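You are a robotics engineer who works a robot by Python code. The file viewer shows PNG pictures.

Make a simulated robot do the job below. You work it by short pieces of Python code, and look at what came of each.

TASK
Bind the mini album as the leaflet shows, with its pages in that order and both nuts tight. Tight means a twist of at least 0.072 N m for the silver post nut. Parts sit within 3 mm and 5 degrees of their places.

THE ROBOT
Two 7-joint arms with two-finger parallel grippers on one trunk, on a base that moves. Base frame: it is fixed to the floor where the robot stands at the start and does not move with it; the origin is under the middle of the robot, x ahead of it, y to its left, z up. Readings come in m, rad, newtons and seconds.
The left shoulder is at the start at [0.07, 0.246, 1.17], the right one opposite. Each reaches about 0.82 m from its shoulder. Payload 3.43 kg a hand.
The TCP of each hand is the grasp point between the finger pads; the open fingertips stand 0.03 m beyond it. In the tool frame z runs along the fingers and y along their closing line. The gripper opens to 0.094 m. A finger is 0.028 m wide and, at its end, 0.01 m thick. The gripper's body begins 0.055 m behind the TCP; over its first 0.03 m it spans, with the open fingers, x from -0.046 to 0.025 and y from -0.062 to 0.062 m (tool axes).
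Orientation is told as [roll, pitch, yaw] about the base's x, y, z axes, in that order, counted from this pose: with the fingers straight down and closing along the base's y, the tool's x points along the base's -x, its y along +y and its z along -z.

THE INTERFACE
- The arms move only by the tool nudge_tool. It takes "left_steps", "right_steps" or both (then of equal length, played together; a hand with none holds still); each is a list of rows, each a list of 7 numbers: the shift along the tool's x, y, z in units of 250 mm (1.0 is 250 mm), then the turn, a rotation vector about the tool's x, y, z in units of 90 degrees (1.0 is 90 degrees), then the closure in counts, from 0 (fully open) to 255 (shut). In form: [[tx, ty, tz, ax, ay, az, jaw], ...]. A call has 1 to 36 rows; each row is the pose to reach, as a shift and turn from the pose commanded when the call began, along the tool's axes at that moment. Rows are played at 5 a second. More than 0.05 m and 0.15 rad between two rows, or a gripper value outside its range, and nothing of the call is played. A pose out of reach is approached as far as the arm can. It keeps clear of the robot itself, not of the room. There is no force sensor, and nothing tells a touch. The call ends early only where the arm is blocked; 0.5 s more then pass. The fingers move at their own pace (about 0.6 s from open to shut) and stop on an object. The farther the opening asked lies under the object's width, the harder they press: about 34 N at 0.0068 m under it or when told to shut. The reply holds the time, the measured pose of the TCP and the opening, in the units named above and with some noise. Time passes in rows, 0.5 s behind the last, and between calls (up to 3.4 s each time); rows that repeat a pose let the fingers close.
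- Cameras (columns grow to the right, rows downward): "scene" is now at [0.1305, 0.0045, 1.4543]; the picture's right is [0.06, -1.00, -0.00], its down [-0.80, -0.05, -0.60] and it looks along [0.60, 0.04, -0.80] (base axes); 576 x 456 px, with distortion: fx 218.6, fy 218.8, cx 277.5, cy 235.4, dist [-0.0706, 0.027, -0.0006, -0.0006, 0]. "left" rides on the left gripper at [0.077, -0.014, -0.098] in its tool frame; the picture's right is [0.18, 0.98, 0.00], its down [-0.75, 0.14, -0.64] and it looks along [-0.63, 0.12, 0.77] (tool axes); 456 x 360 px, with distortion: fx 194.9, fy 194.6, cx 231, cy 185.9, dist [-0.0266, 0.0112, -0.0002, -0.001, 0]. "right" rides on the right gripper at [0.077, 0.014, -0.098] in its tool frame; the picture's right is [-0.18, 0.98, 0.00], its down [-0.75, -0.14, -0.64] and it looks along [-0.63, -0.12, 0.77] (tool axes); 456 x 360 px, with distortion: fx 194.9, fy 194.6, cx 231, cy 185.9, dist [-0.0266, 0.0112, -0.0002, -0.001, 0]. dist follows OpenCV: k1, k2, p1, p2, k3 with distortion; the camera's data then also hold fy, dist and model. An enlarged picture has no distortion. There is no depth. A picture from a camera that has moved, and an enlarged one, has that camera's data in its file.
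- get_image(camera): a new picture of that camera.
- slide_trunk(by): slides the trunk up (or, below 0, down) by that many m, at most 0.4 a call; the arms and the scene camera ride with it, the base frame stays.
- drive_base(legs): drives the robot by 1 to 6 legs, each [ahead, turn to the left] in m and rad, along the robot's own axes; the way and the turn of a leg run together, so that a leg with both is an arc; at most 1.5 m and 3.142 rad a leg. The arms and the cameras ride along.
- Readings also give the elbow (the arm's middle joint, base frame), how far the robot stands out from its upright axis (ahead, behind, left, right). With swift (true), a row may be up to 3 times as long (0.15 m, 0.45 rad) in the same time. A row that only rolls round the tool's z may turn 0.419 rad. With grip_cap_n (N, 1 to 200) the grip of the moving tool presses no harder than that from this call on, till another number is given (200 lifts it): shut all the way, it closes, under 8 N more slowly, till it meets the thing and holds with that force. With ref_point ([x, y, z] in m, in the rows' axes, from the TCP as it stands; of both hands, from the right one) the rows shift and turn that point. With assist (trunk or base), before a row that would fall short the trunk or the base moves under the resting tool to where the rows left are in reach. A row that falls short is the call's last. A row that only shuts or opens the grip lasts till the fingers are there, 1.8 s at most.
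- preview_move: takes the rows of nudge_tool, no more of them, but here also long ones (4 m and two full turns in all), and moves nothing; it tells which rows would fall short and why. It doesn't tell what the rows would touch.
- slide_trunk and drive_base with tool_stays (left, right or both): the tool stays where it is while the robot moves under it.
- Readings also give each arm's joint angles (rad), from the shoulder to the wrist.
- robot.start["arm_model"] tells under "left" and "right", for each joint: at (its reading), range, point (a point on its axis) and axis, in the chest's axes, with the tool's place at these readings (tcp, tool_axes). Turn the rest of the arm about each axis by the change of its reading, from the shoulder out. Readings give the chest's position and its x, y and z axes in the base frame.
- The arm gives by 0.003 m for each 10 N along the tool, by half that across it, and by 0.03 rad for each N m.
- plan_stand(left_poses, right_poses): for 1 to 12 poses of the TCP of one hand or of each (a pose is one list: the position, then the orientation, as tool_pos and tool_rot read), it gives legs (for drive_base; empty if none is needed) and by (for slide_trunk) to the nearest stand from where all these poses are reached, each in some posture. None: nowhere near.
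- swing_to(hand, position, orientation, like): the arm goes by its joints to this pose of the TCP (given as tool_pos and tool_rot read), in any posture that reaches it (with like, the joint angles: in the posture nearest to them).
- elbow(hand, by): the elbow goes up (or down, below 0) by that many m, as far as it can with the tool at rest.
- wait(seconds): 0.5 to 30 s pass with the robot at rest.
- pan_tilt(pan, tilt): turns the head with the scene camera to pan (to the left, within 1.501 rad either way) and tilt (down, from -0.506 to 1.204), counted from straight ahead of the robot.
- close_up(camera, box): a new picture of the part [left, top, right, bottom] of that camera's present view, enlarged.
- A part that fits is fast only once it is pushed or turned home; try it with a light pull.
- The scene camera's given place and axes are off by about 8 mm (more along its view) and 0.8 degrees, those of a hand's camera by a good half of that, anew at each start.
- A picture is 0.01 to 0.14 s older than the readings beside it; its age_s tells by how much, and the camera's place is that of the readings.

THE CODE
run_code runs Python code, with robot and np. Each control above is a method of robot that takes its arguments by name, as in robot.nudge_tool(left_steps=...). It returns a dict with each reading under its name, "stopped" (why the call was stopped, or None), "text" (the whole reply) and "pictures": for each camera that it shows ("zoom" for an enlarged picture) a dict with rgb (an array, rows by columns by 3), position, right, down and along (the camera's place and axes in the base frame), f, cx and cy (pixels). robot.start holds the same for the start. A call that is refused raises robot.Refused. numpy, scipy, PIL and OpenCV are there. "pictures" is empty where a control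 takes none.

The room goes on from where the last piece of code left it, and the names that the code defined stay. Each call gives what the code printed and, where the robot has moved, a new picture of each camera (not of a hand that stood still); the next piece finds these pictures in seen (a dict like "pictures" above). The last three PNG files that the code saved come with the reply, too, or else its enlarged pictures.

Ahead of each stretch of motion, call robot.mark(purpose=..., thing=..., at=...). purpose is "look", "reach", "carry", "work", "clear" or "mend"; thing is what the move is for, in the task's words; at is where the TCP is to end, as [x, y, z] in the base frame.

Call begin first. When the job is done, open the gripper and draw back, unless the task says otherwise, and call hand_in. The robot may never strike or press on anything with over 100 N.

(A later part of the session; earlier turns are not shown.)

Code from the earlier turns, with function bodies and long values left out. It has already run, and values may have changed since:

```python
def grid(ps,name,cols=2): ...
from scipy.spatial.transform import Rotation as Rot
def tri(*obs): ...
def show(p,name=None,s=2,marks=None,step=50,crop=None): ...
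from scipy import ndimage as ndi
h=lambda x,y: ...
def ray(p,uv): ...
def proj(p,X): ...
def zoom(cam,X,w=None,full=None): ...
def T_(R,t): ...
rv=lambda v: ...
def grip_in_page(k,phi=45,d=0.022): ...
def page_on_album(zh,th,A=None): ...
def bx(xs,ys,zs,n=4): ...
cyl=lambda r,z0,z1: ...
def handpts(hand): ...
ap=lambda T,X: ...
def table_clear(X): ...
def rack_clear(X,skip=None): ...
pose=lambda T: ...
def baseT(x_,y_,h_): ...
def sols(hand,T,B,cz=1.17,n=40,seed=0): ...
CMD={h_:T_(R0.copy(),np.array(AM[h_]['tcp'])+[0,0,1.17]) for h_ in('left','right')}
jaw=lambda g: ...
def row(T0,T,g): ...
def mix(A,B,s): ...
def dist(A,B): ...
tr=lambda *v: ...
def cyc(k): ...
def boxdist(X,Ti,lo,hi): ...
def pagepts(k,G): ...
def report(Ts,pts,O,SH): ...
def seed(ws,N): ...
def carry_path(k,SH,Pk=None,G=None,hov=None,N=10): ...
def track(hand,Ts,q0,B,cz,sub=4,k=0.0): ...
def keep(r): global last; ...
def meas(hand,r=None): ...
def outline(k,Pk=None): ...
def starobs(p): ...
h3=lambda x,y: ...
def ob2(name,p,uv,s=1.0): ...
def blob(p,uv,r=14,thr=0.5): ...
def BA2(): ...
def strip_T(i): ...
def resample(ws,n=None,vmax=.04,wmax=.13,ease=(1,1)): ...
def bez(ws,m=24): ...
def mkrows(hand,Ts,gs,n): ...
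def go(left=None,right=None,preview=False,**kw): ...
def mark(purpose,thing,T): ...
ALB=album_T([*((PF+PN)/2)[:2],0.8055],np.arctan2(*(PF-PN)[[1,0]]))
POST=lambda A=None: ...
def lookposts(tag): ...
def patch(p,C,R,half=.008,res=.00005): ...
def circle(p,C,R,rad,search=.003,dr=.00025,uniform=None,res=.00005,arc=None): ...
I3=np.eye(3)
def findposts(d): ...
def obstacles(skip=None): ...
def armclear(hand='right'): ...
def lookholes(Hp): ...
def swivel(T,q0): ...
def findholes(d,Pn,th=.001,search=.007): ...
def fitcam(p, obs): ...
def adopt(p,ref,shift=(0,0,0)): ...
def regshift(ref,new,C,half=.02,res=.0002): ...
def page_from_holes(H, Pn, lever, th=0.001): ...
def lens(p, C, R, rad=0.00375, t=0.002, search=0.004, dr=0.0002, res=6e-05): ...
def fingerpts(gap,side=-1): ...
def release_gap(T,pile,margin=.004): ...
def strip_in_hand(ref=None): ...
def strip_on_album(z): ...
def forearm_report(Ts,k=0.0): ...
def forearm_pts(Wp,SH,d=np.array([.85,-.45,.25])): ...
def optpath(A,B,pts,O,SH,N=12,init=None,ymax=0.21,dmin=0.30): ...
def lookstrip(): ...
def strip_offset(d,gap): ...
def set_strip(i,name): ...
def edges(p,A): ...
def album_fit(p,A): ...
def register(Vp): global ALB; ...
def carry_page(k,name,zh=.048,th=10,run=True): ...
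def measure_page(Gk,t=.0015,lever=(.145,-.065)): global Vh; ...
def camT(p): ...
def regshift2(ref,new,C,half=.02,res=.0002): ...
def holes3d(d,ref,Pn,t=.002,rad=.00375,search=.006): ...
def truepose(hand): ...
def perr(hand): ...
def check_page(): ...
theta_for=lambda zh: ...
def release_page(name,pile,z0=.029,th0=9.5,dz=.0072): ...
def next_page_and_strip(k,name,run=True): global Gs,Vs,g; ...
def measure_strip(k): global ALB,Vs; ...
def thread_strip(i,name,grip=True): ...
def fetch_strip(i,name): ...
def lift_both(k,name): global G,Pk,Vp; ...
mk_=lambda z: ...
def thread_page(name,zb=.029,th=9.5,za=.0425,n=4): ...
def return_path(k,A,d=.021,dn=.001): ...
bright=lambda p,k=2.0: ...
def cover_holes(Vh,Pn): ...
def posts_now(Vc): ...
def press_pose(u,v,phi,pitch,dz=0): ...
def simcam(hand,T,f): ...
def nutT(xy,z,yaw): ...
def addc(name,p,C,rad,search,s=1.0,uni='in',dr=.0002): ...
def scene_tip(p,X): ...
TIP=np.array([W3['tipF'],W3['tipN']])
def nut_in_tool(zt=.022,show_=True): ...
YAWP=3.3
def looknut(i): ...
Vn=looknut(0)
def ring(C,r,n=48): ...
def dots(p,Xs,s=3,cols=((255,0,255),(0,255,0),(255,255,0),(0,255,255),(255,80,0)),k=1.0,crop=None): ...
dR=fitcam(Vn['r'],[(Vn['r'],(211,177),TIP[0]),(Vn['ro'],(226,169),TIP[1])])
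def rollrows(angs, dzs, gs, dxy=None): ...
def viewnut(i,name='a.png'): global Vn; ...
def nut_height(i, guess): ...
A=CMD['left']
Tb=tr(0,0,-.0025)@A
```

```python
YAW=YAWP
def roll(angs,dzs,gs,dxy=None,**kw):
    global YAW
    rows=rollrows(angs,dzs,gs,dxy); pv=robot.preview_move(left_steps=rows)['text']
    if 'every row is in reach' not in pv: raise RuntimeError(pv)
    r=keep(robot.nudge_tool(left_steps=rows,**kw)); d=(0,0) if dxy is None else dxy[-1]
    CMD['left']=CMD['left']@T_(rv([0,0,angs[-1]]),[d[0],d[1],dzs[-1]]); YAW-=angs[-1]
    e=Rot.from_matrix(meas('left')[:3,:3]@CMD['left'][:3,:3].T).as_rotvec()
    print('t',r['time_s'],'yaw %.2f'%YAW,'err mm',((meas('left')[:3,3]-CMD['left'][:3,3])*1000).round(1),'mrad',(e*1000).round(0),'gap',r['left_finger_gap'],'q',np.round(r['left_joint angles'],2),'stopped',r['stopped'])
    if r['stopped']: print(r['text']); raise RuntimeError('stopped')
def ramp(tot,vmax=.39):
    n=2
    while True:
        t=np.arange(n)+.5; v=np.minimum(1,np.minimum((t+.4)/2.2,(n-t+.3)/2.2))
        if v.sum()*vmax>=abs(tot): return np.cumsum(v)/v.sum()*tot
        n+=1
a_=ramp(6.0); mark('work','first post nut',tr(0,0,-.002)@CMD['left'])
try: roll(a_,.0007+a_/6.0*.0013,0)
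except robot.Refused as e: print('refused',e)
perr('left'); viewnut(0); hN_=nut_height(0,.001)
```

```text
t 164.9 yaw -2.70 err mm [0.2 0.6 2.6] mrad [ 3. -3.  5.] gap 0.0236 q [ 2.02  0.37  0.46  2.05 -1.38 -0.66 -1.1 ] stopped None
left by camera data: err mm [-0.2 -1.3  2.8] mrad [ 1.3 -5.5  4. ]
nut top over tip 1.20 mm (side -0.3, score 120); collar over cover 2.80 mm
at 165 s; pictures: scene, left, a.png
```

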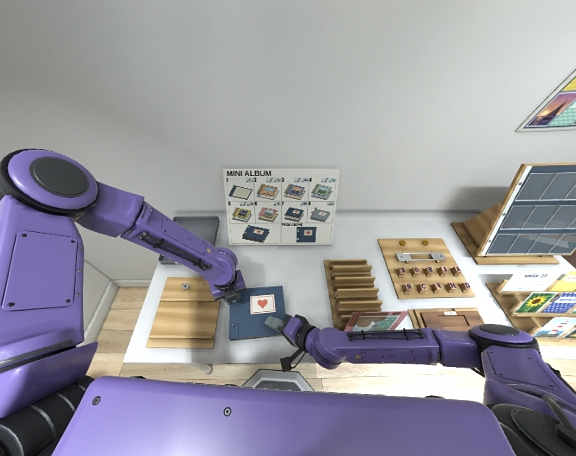

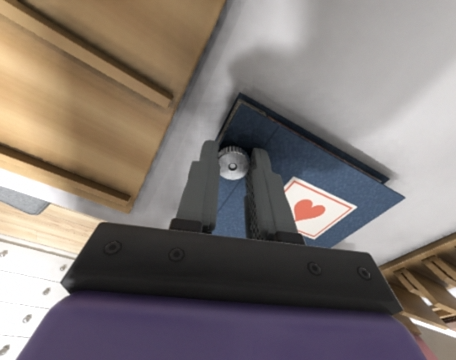

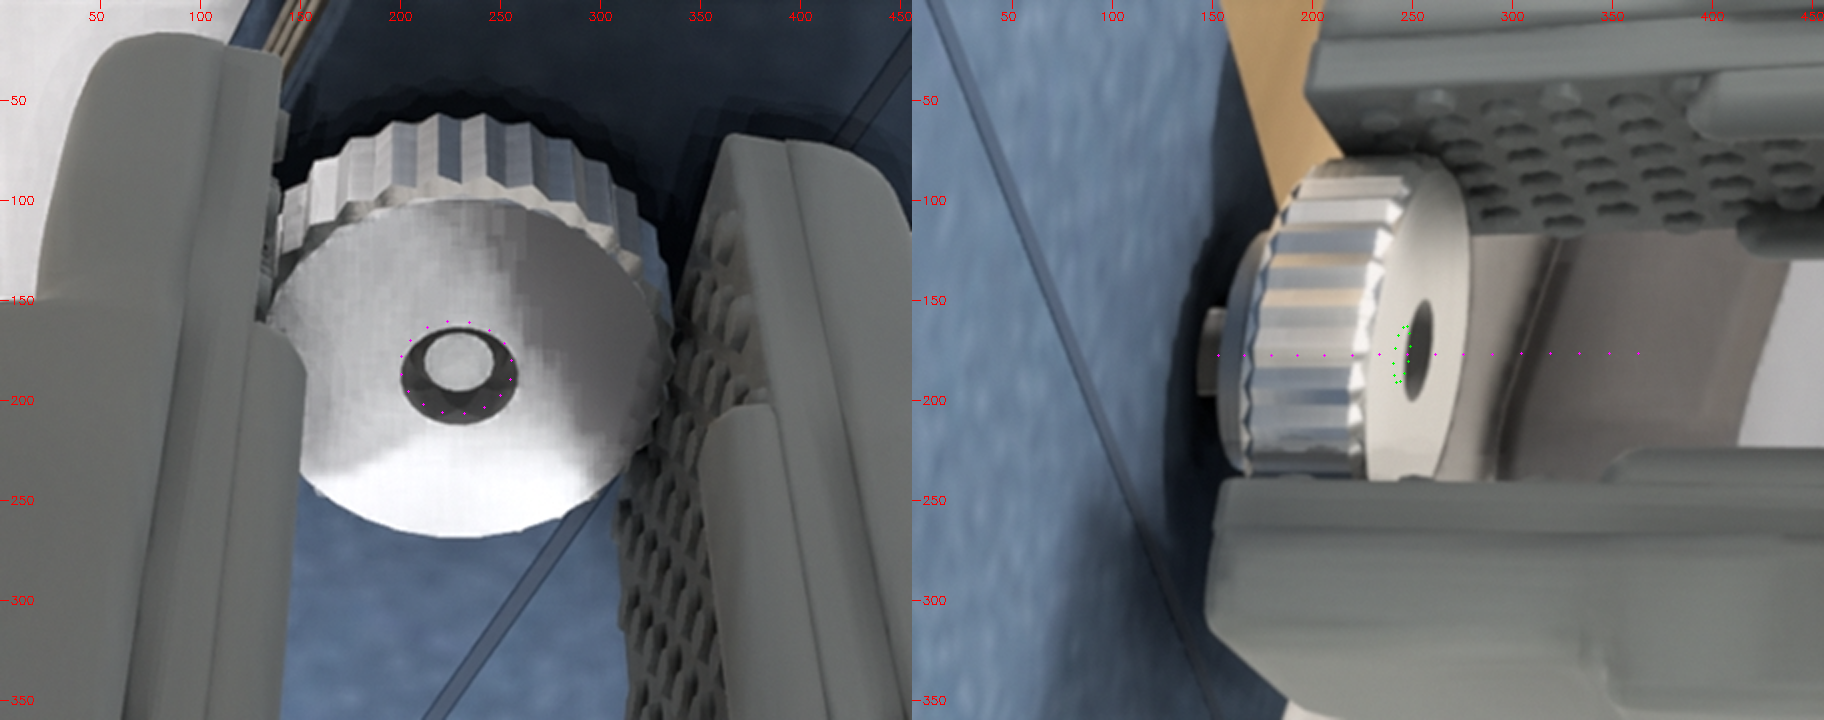

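```python
def regrip(back,h_now,i):
    dz=CMD['left'][2,3]-(TIP[i][2]+h_now+.0208); a_=-ramp(back,.41); n=len(a_)
    roll(np.r_[0,a_,a_[-1],a_[-1]],np.r_[0,np.minimum(1,np.arange(1,n+1)/3)*dz,dz,dz],[.033]*(n+2)+[0])
    assert .021<last['left_finger_gap']<.026
def stroke(tot,sink):
    a_=ramp(tot,.40); roll(a_,a_/tot*sink,0)
mark('work','first post nut',CMD['left'])
regrip(6.0,hN_,0); h0=nut_height(0,hN_); viewnut(0,'b.png')
stroke(6.0,.0011); perr('left'); viewnut(0); hN_=nut_height(0,hN_-.001)
```

```text
t 170.4 yaw 3.30 err mm [-1.1  0.1 -1. ] mrad [-3. -0.  4.] gap 0.0245 q [ 2.21 -0.33  0.09  2.05  0.83 -0.2   2.9 ] stopped None
nut top over tip 1.35 mm (side -0.3, score 91); collar over cover 2.95 mm
t 174.5 yaw -2.70 err mm [-1.2 -0.3  0.3] mrad [ 3. -4.  0.] gap 0.0245 q [ 2.01  0.37  0.46  2.05 -1.38 -0.66 -1.1 ] stopped None
left by camera data: err mm [-0.2 -1.4  0. ] mrad [ 4.9 -2.4  0.5]
nut top over tip 0.45 mm (side 0.3, score 99); collar over cover 2.05 mm
at 174 s; pictures: scene, b.png, a.png
```

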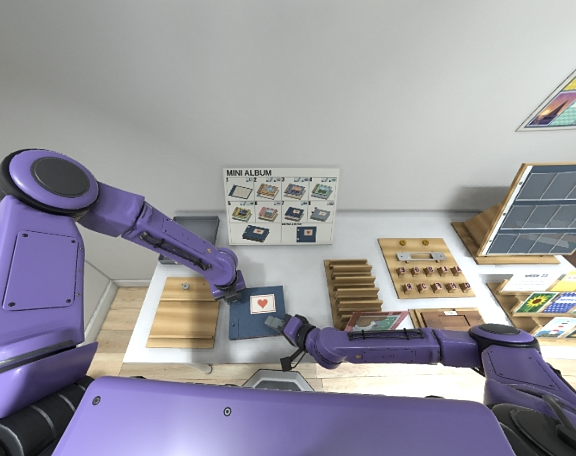

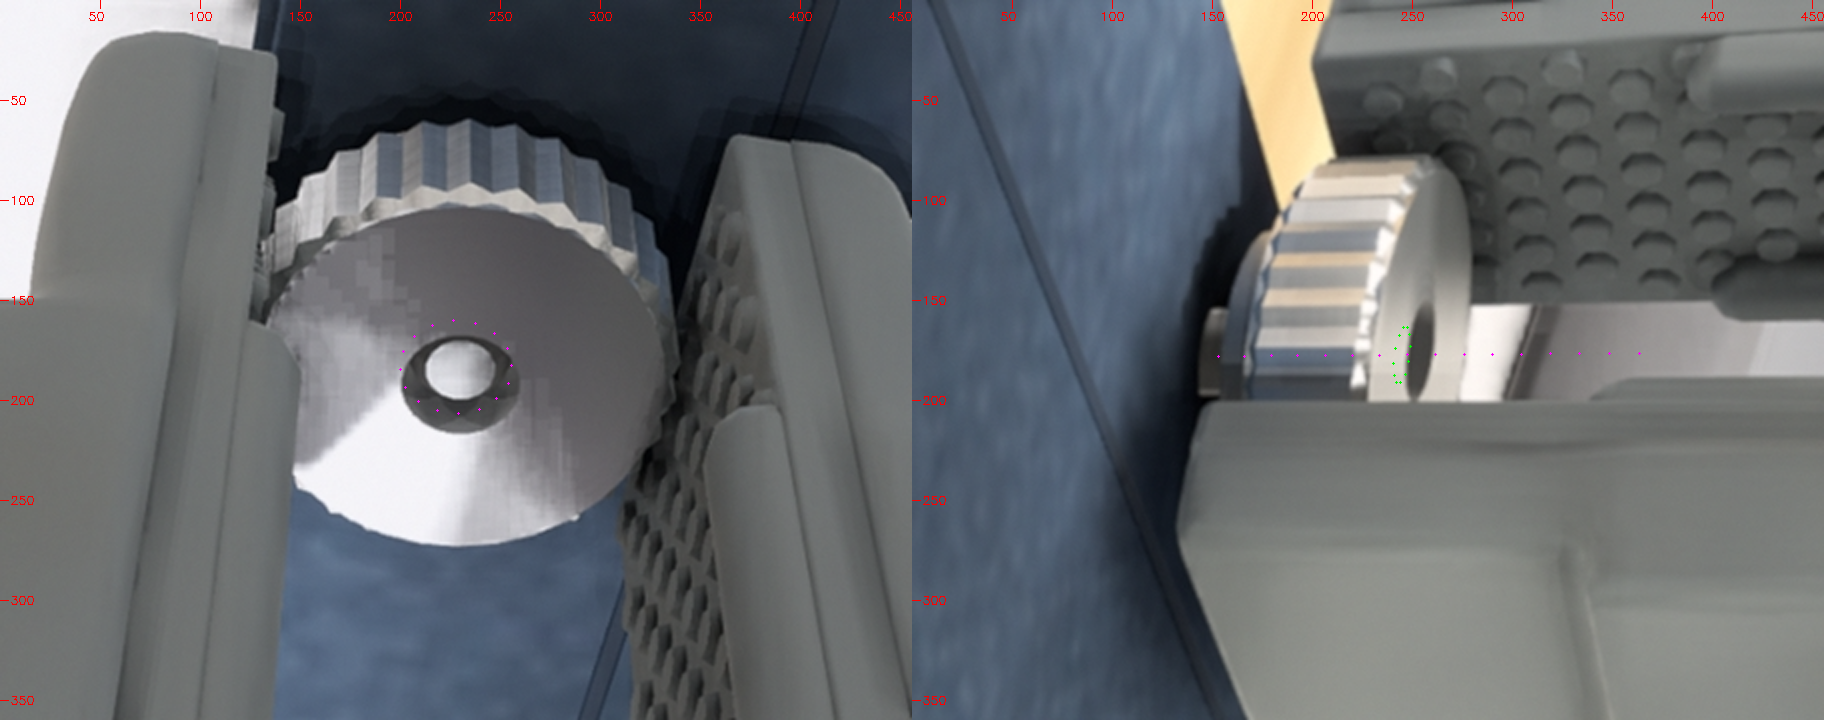

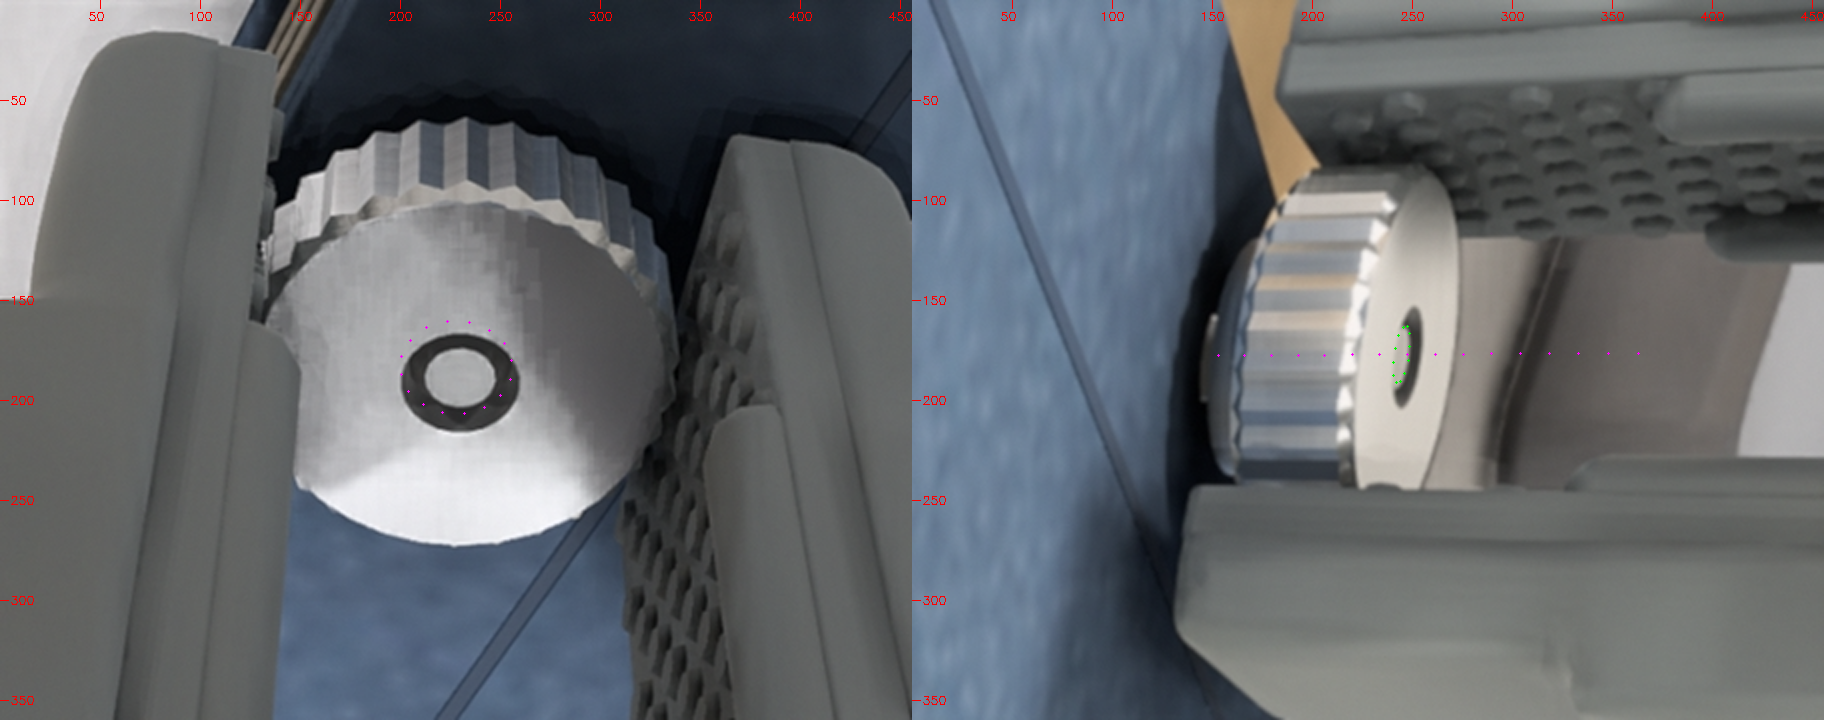

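```python
def regrip(back,h_now,i):
    dz=CMD['left'][2,3]-(TIP[i][2]+h_now+.022); a_=-ramp(back,.41); n=len(a_)
    roll(np.r_[0,a_,a_[-1],a_[-1]],np.r_[0,np.minimum(1,np.arange(1,n+1)/3)*dz,dz,dz],[.033]*(n+2)+[0])
    assert .021<last['left_finger_gap']<.026
regrip(6.0,hN_,0); viewnut(0,'b.png')
stroke(6.0,.001); perr('left'); perr('right'); viewnut(0)
```

```text
t 180.0 yaw 3.30 err mm [-0.2 -0.5  0.5] mrad [ 3. -1.  2.] gap 0.0238 q [ 2.21 -0.34  0.09  2.05  0.84 -0.2   2.9 ] stopped None
t 184.4 yaw -2.70 err mm [-2.3 -0.4 -0.3] mrad [ 5. -3. -5.] gap 0.0238 q [ 2.01  0.37  0.46  2.05 -1.4  -0.66 -1.1 ] stopped None
left by camera data: err mm [-1.8  0.2  0.4] mrad [ 3.3 -2.4 -6.5]
right by camera data: err mm [0.2 0.3 0.3] mrad [-1.9 -5.3 -0.9]
at 184 s; pictures: scene, b.png, a.png
```

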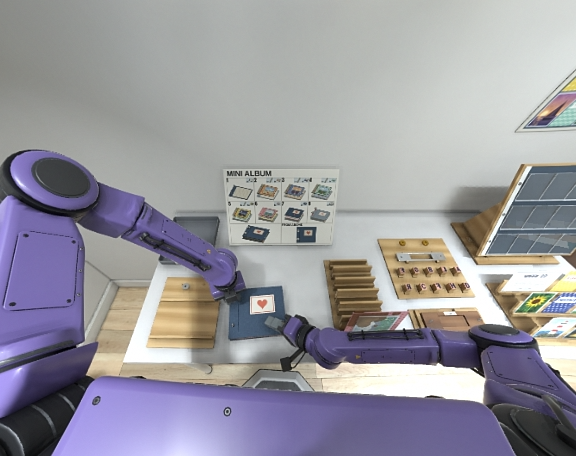

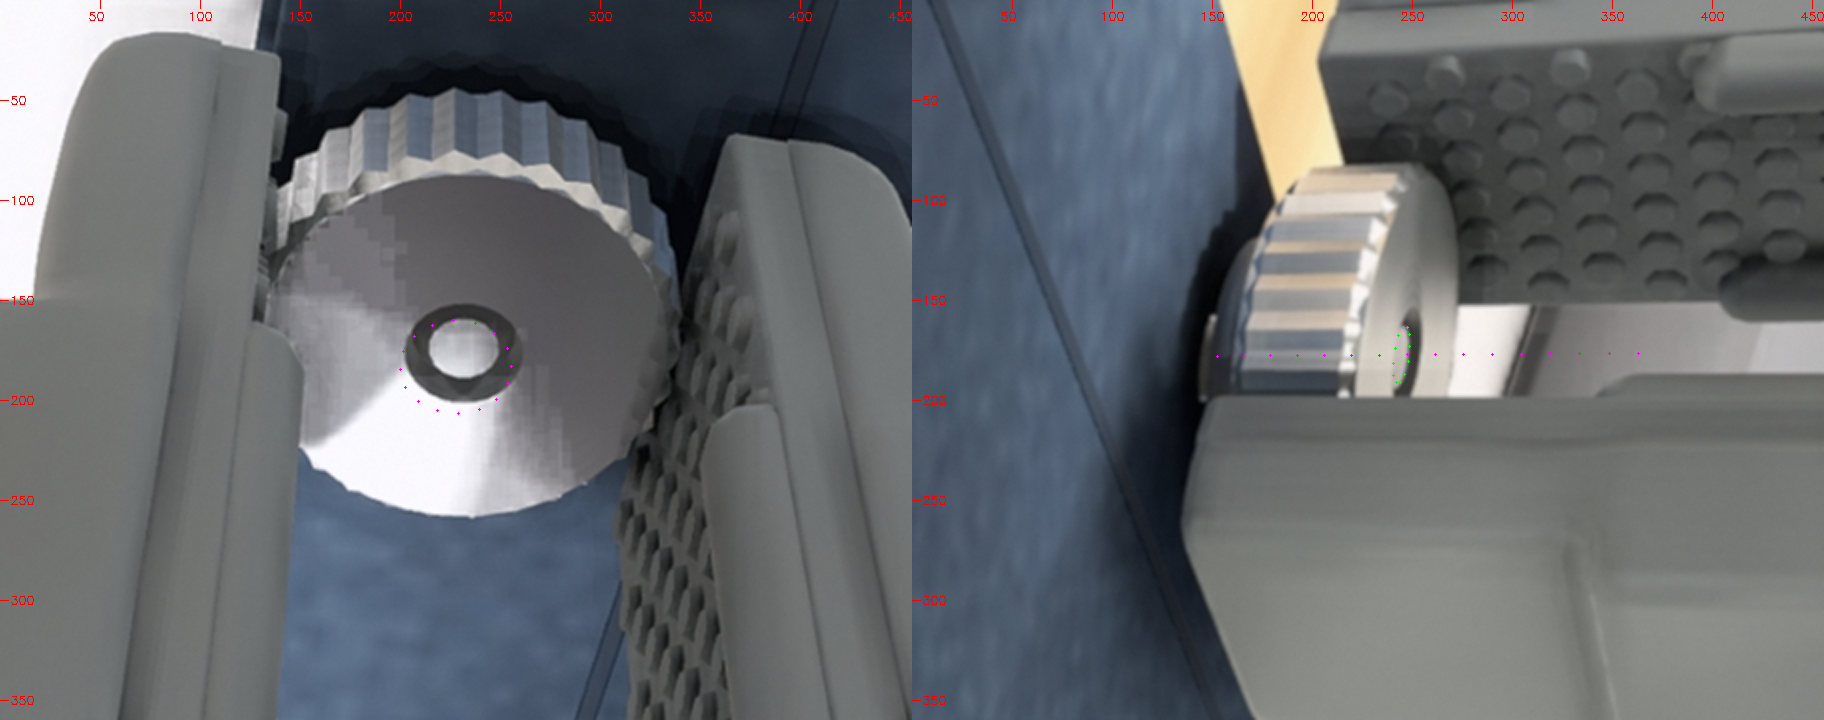

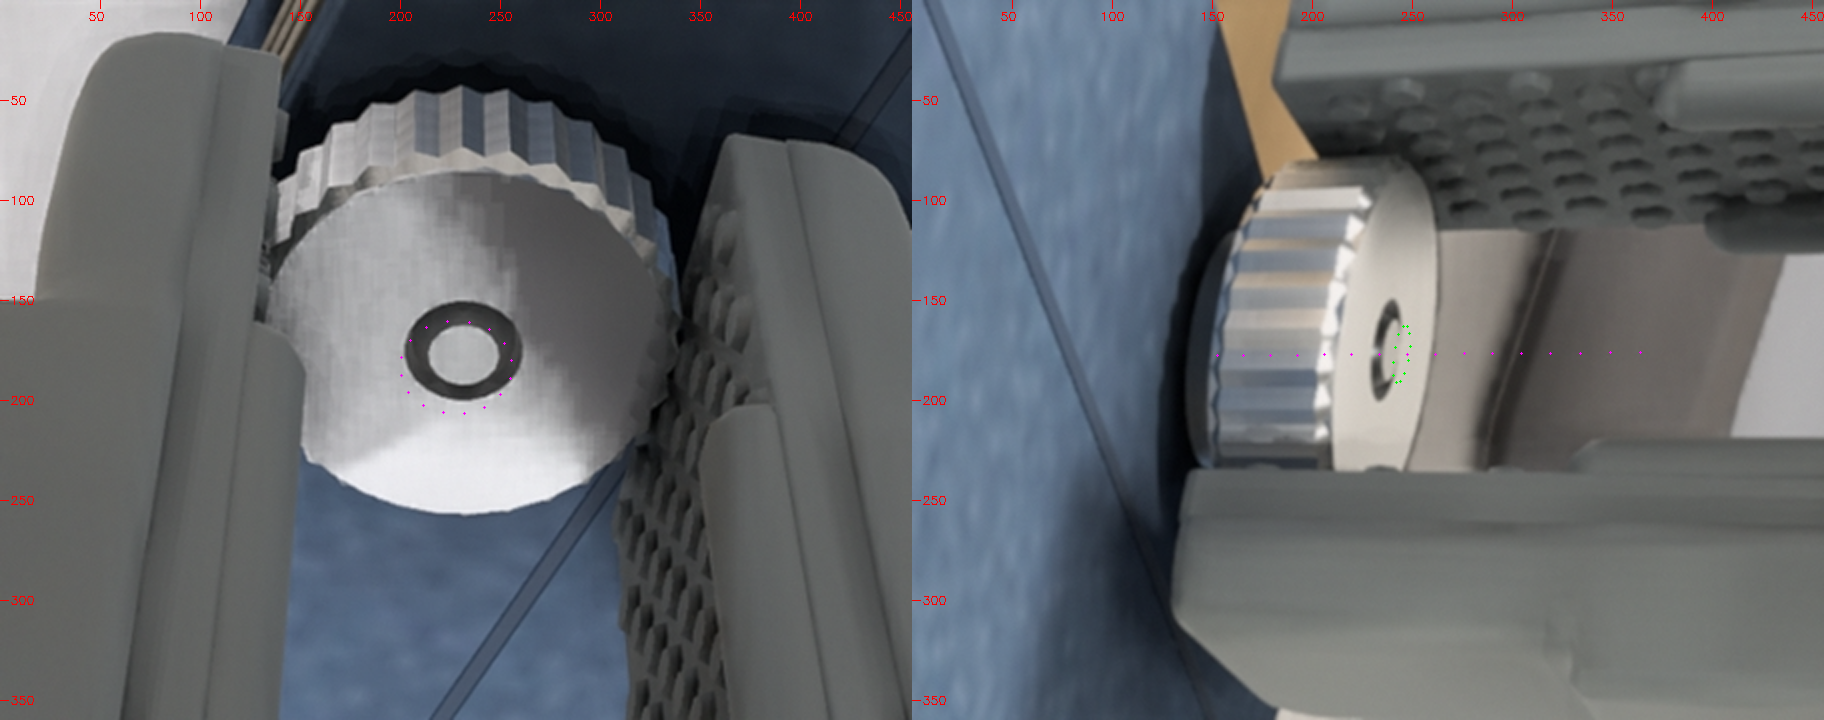

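```python
Tr_=truepose('right'); tipR=ap(Tr_,[0,-.009,.029])[0]; print(tipR, 'cover top',.8300)
a=zoom('left',tipR,70); b=zoom('scene',ap(ALB,[.07,0,0])[0],80); c=zoom('right',tipR,80)
X=tri((a,(228,180)),(b,proj(b,tipR)))
grid([show(bright(a,1.5),s=1,marks=proj(a,np.vstack([tipR,np.r_[tipR[:2],.83]]))),show(b,s=1,marks=proj(b,TIP)),show(bright(c,1.8),s=1,marks=proj(c,np.vstack([tipR,np.r_[tipR[:2],.83]])))],'a.png',3)
```

```text
[0.4776 0.0391 0.8302] cover top 0.83
at 184 s; pictures: a.png
```

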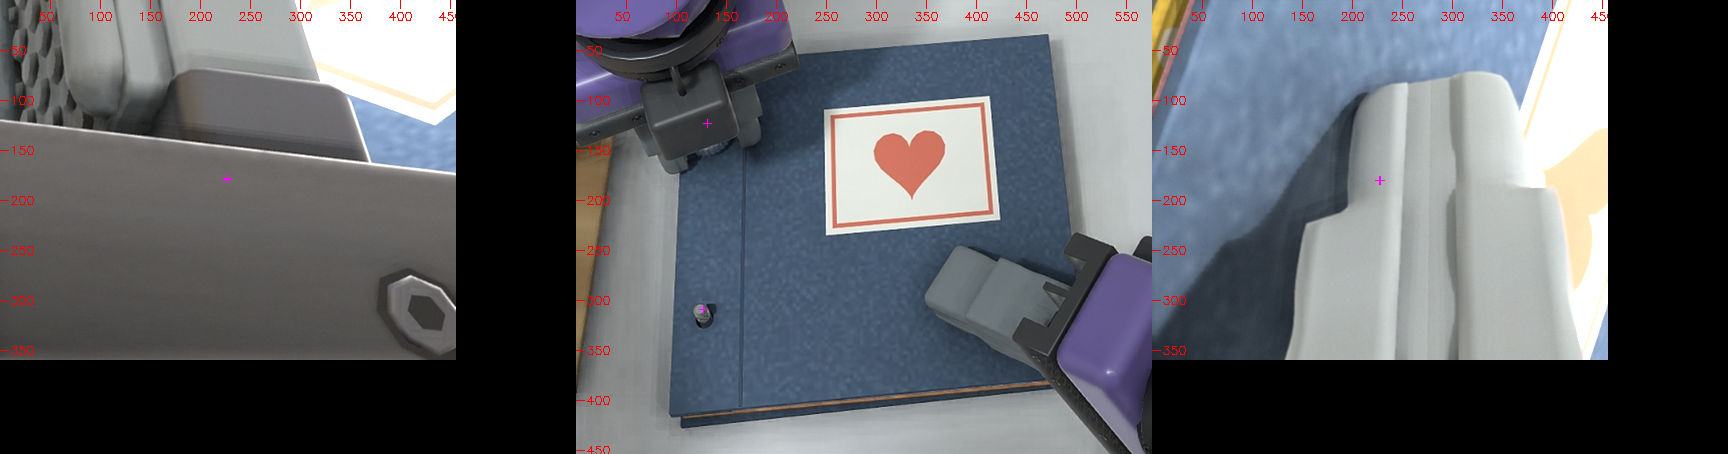

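```python
A=CMD['right']; Tp2=tr(0,0,-.002)@A
back=6.0; dz=CMD['left'][2,3]-(TIP[0][2]-.0006+.0218); a_=-ramp(back,.41); n=len(a_)
angs=np.r_[0,a_,a_[-1],a_[-1]]; dzs=np.r_[0,np.minimum(1,np.arange(1,n+1)/3)*dz,dz,dz]
mark('work','first post nut',CMD['left'])
rr=[row(A,mix(A,Tp2,min(1,(i+1)/4)),0) for i in range(len(angs))]
roll(angs,dzs,[.033]*(n+2)+[0],right_steps=rr,grip_cap_n=12); CMD['right']=Tp2; perr('right')
def viewnut(i,name='a.png'):
    global Vn
    T=truepose('left'); C=ap(T,[0,0,.022])[0]
    Vn={'n':zoom('left',C,72),'r':zoom('right',TIP[i]+[0,0,-.004],56)}
    grid([show(Vn['n']),show(Vn['r'])],name,2)
viewnut(0,'b.png')
stroke(6.0,.0008); perr('left'); perr('right'); viewnut(0)
```

```text
t 189.6 yaw 3.30 err mm [-1.8 -0.1 -0.2] mrad [ 1. -1. -2.] gap 0.0244 q [ 2.2  -0.32  0.09  2.05  0.78 -0.19  2.94] stopped None
right by camera data: err mm [ 0.2 -0.9  2.4] mrad [4.2 0.2 0.6]
t 193.7 yaw -2.70 err mm [-1.8 -0.3 -1.2] mrad [ 4. -2. -1.] gap 0.0243 q [ 2.02  0.36  0.45  2.05 -1.37 -0.65 -1.11] stopped None
left by camera data: err mm [-1.2 -0.8 -0.3] mrad [ 5.1 -0.7  1.6]
right by camera data: err mm [ 0.1 -1.1  2.6] mrad [ 4.6 -0.5  0.4]
at 194 s; pictures: scene, b.png, a.png
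```

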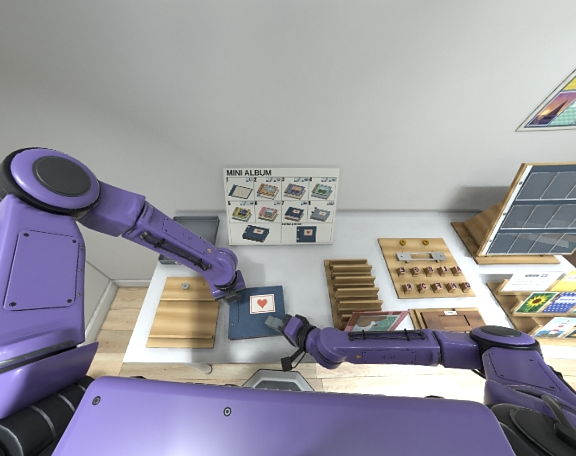

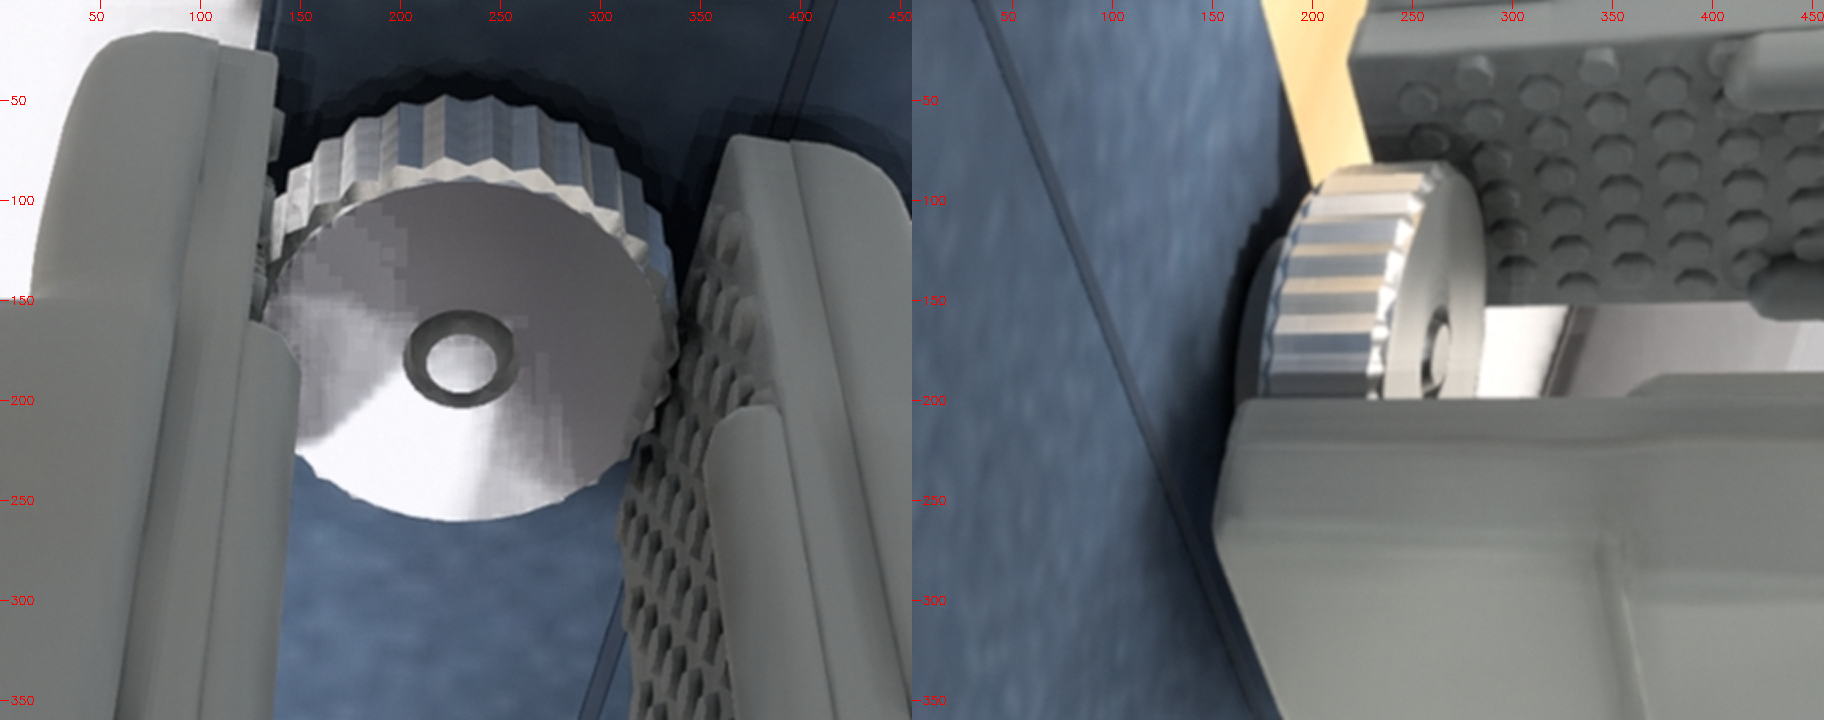

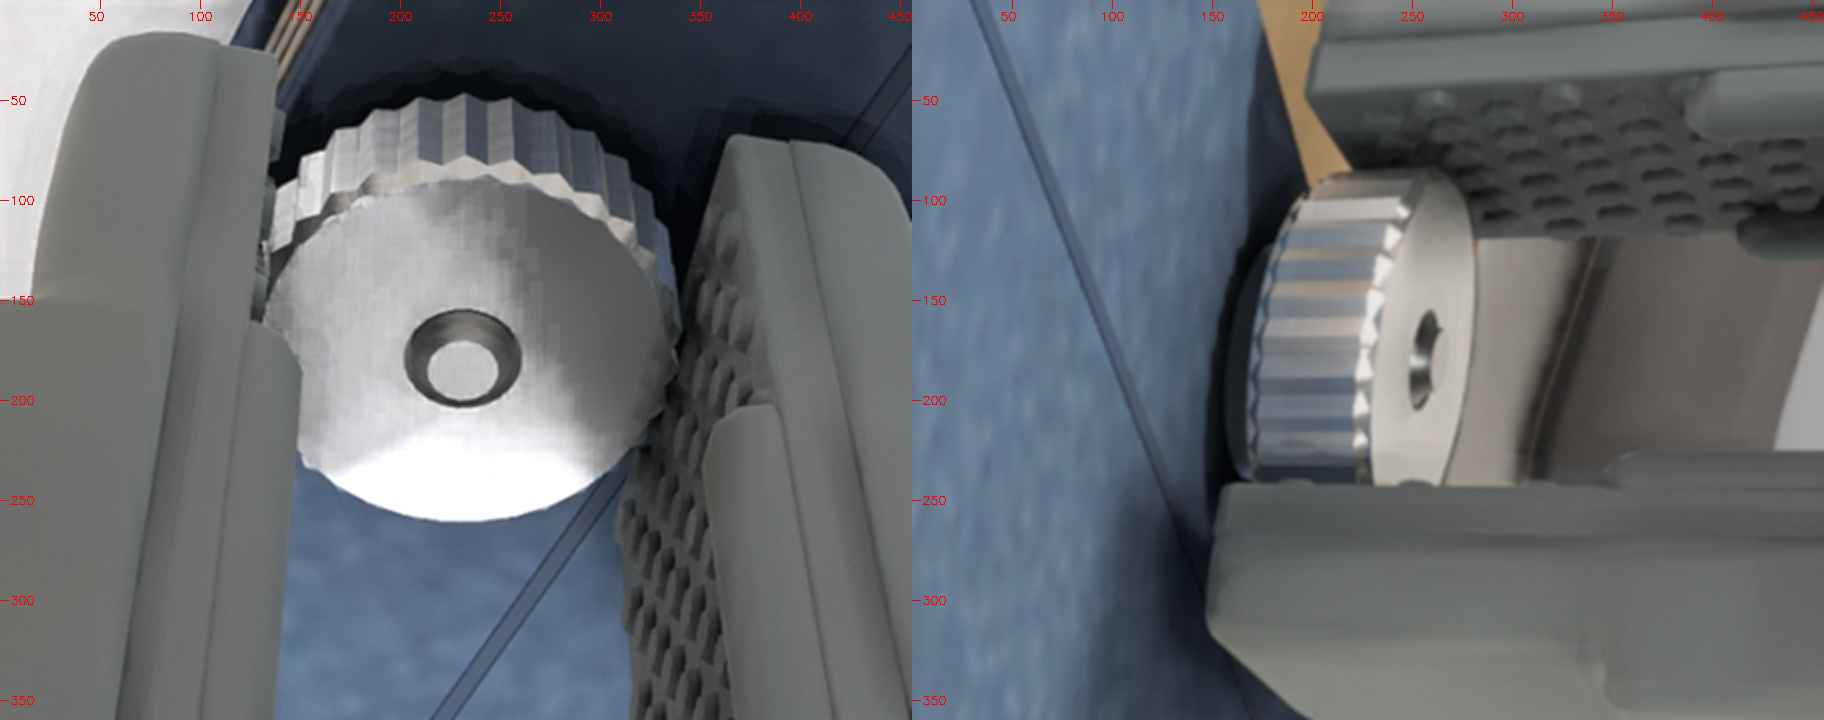

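```python
def knurl(i,N=None,zt=None):
    T=truepose('left'); ztop=TIP[i][2]-.0013 if zt is None else zt; C=np.r_[T[:2,3],ztop]; p=zoom('left',C,72)
    a=circle(p,C,I3,.0033,.003,.0002,'out'); C=a[1]; a0=np.arctan2(T[1,0],T[0,0]); an=a0+np.linspace(-.75,.75,400)
    g_=p['rgb'].astype(np.float32).mean(2)
    pr=np.mean([ndi.map_coordinates(g_,proj(p,C+np.c_[.012*np.cos(an),.012*np.sin(an),-z+0*an])[:,::-1].T,order=1) for z in(.003,.004,.005,.006)],0)
    pr=(pr-ndi.gaussian_filter1d(pr,30))*np.hanning(400)
    if N is None: print({n:round(abs(pr@np.exp(1j*n*(an-a0)))) for n in range(22,34)}); return
    ph=np.degrees(np.angle(pr@np.exp(1j*N*(an-a0))))/N
    t_=circle(p,C+[0,0,.0013],I3,.00185,.002,.0002,'in'); o,d_=ray(p,t_[0]); s_=((C-o)[:2]@d_[:2])/(d_[:2]@d_[:2]); prot=(o+s_*d_)[2]-C[2]
    print('knurl in hand %.2f deg, in room %.2f deg (of %.2f); tip out of nut %.2f mm'%(ph%(360/N),(ph+np.degrees(a0))%(360/N),360/N,prot*1000)); return ph
knurl(0)
```

```text
{22: 1069, 23: 1335, 24: 1571, 25: 1754, 26: 1868, 27: 1910, 28: 1883, 29: 1804, 30: 1687, 31: 1550, 32: 1401, 33: 1242}
at 194 s; pictures: 801_zoom.png
```

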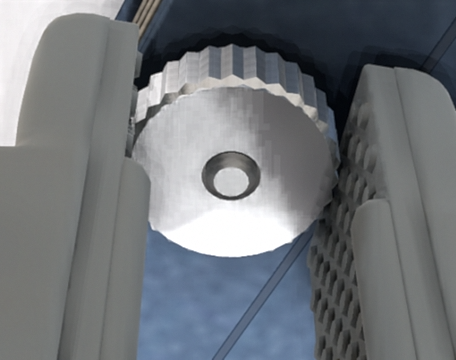

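```python
import inspect
knurl(0)
for k in range(2): knurl(0,28)
viewnut(0,'a.png')
```

```text
{22: 957, 23: 1196, 24: 1407, 25: 1569, 26: 1671, 27: 1706, 28: 1681, 29: 1607, 30: 1501, 31: 1378, 32: 1245, 33: 1104}
knurl in hand 0.55 deg, in room 0.22 deg (of 12.86); tip out of nut 1.24 mm
knurl in hand 0.55 deg, in room 0.22 deg (of 12.86); tip out of nut 1.24 mm
at 194 s; pictures: a.png
```

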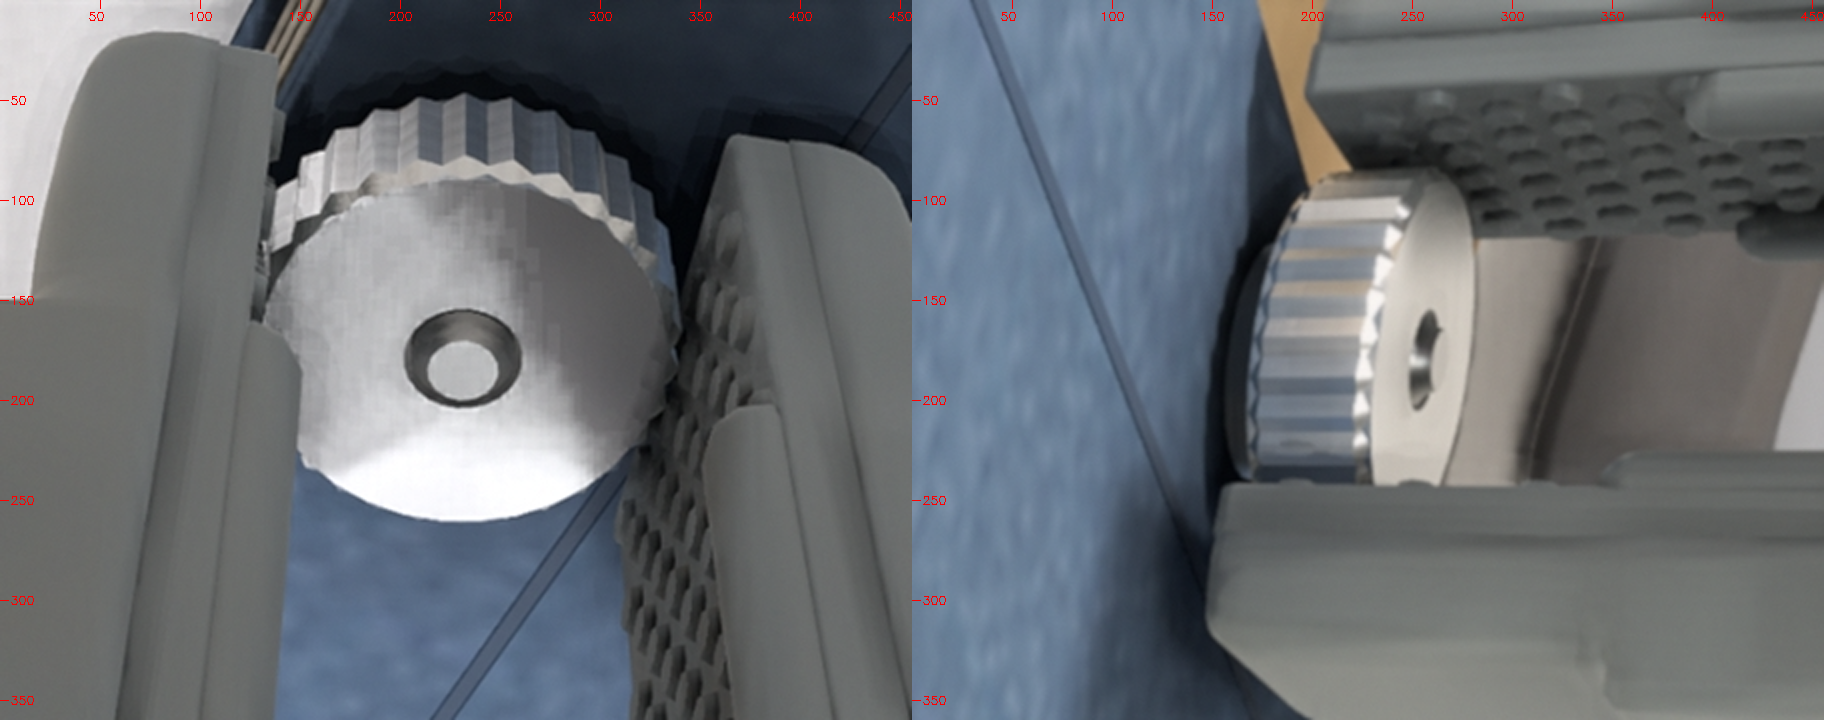

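```python
mark('work','first silver post nut',CMD['left'])
stroke(.785,0)
knurl(0,28); viewnut(0,'a.png')
```

```text
t 195.0 yaw -3.49 err mm [-1.3  0.2 -1.2] mrad [ 4. -5. -6.] gap 0.024 q [ 1.97  0.44  0.51  2.05 -1.41 -0.74 -1.87] stopped None
knurl in hand 0.20 deg, in room 6.00 deg (of 12.86); tip out of nut 1.07 mm
at 195 s; pictures: scene, left, a.png
```

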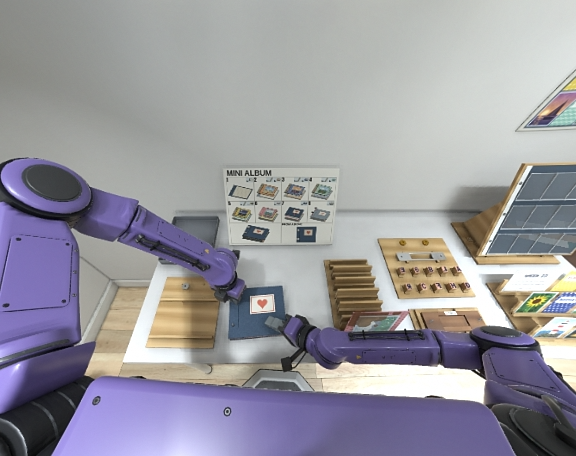

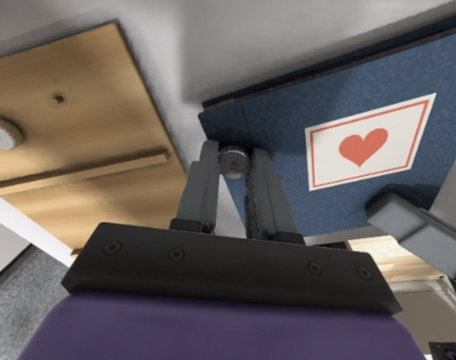

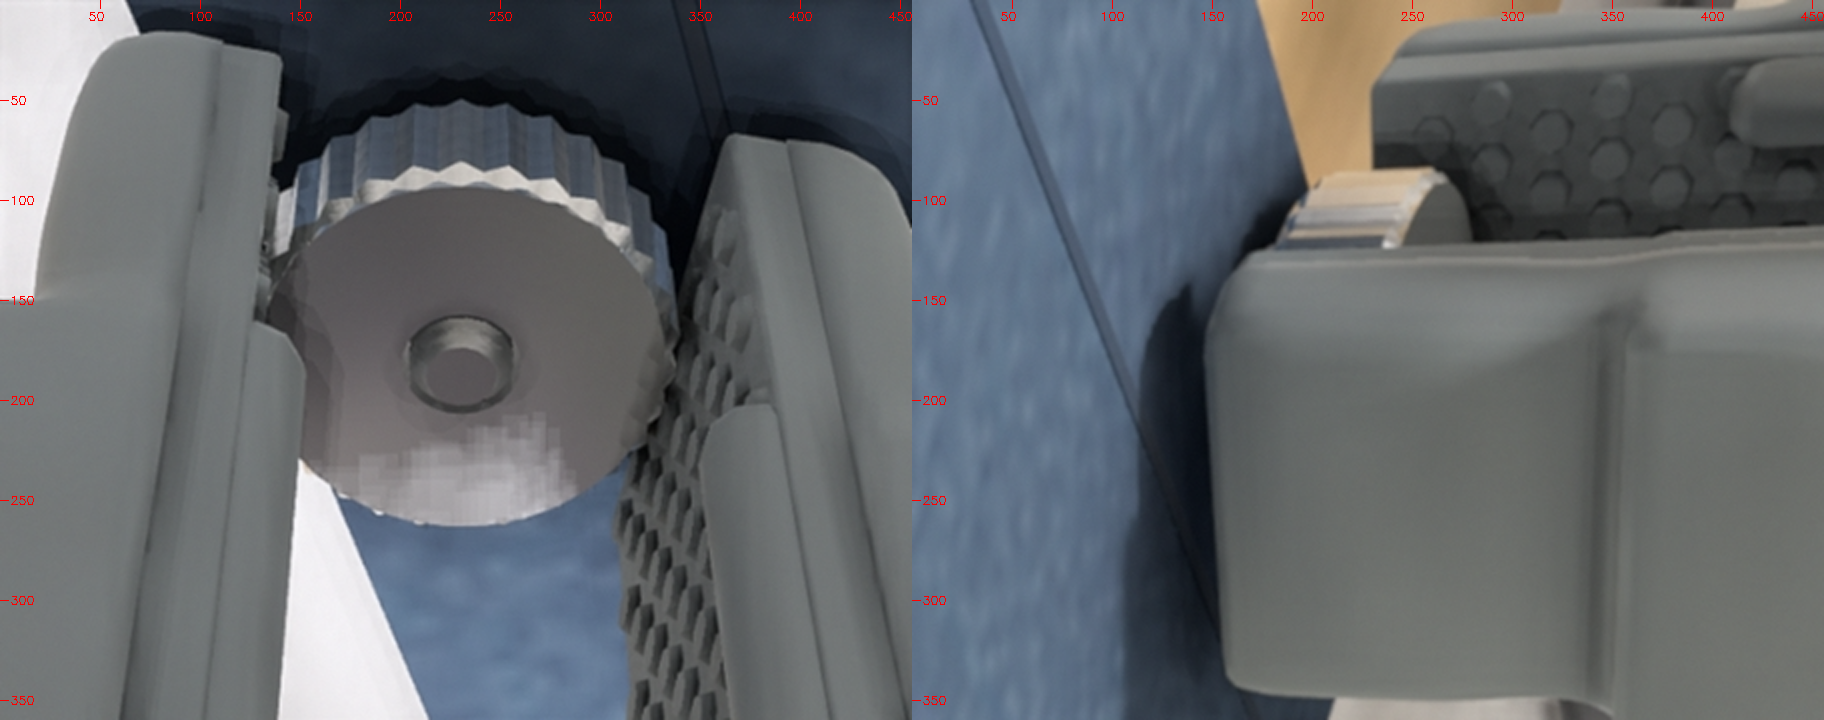

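```python
V0=dict(Vn)
mark('work','first silver post nut',CMD['left'])
regrip(6.0,-.0013,0)
knurl(0,28); Va={'n':zoom('left',ap(truepose('left'),[0,0,.022])[0],72),'r':zoom('right',TIP[0]+[0,0,-.004],56)}
stroke(5.215,.0005)
knurl(0,28); viewnut(0,'a.png'); V1=dict(Vn)
grid([show(Va['n']),show(Va['r'])],'b.png',2)
```

```text
t 200.5 yaw 2.51 err mm [-0.2  0.6 -0.3] mrad [-4.  0.  2.] gap 0.0245 q [ 2.19 -0.26  0.12  2.05  0.48 -0.16  2.4 ] stopped None
knurl in hand 1.20 deg, in room 4.03 deg (of 12.86); tip out of nut 1.11 mm
t 204.2 yaw -2.70 err mm [-0.4 -0.1  0.9] mrad [ 2. -4.  0.] gap 0.024 q [ 2.01  0.37  0.46  2.05 -1.38 -0.66 -1.11] stopped None
knurl in hand 2.17 deg, in room 1.72 deg (of 12.86); tip out of nut 1.30 mm
at 204 s; pictures: scene, left, a.png, b.png
```

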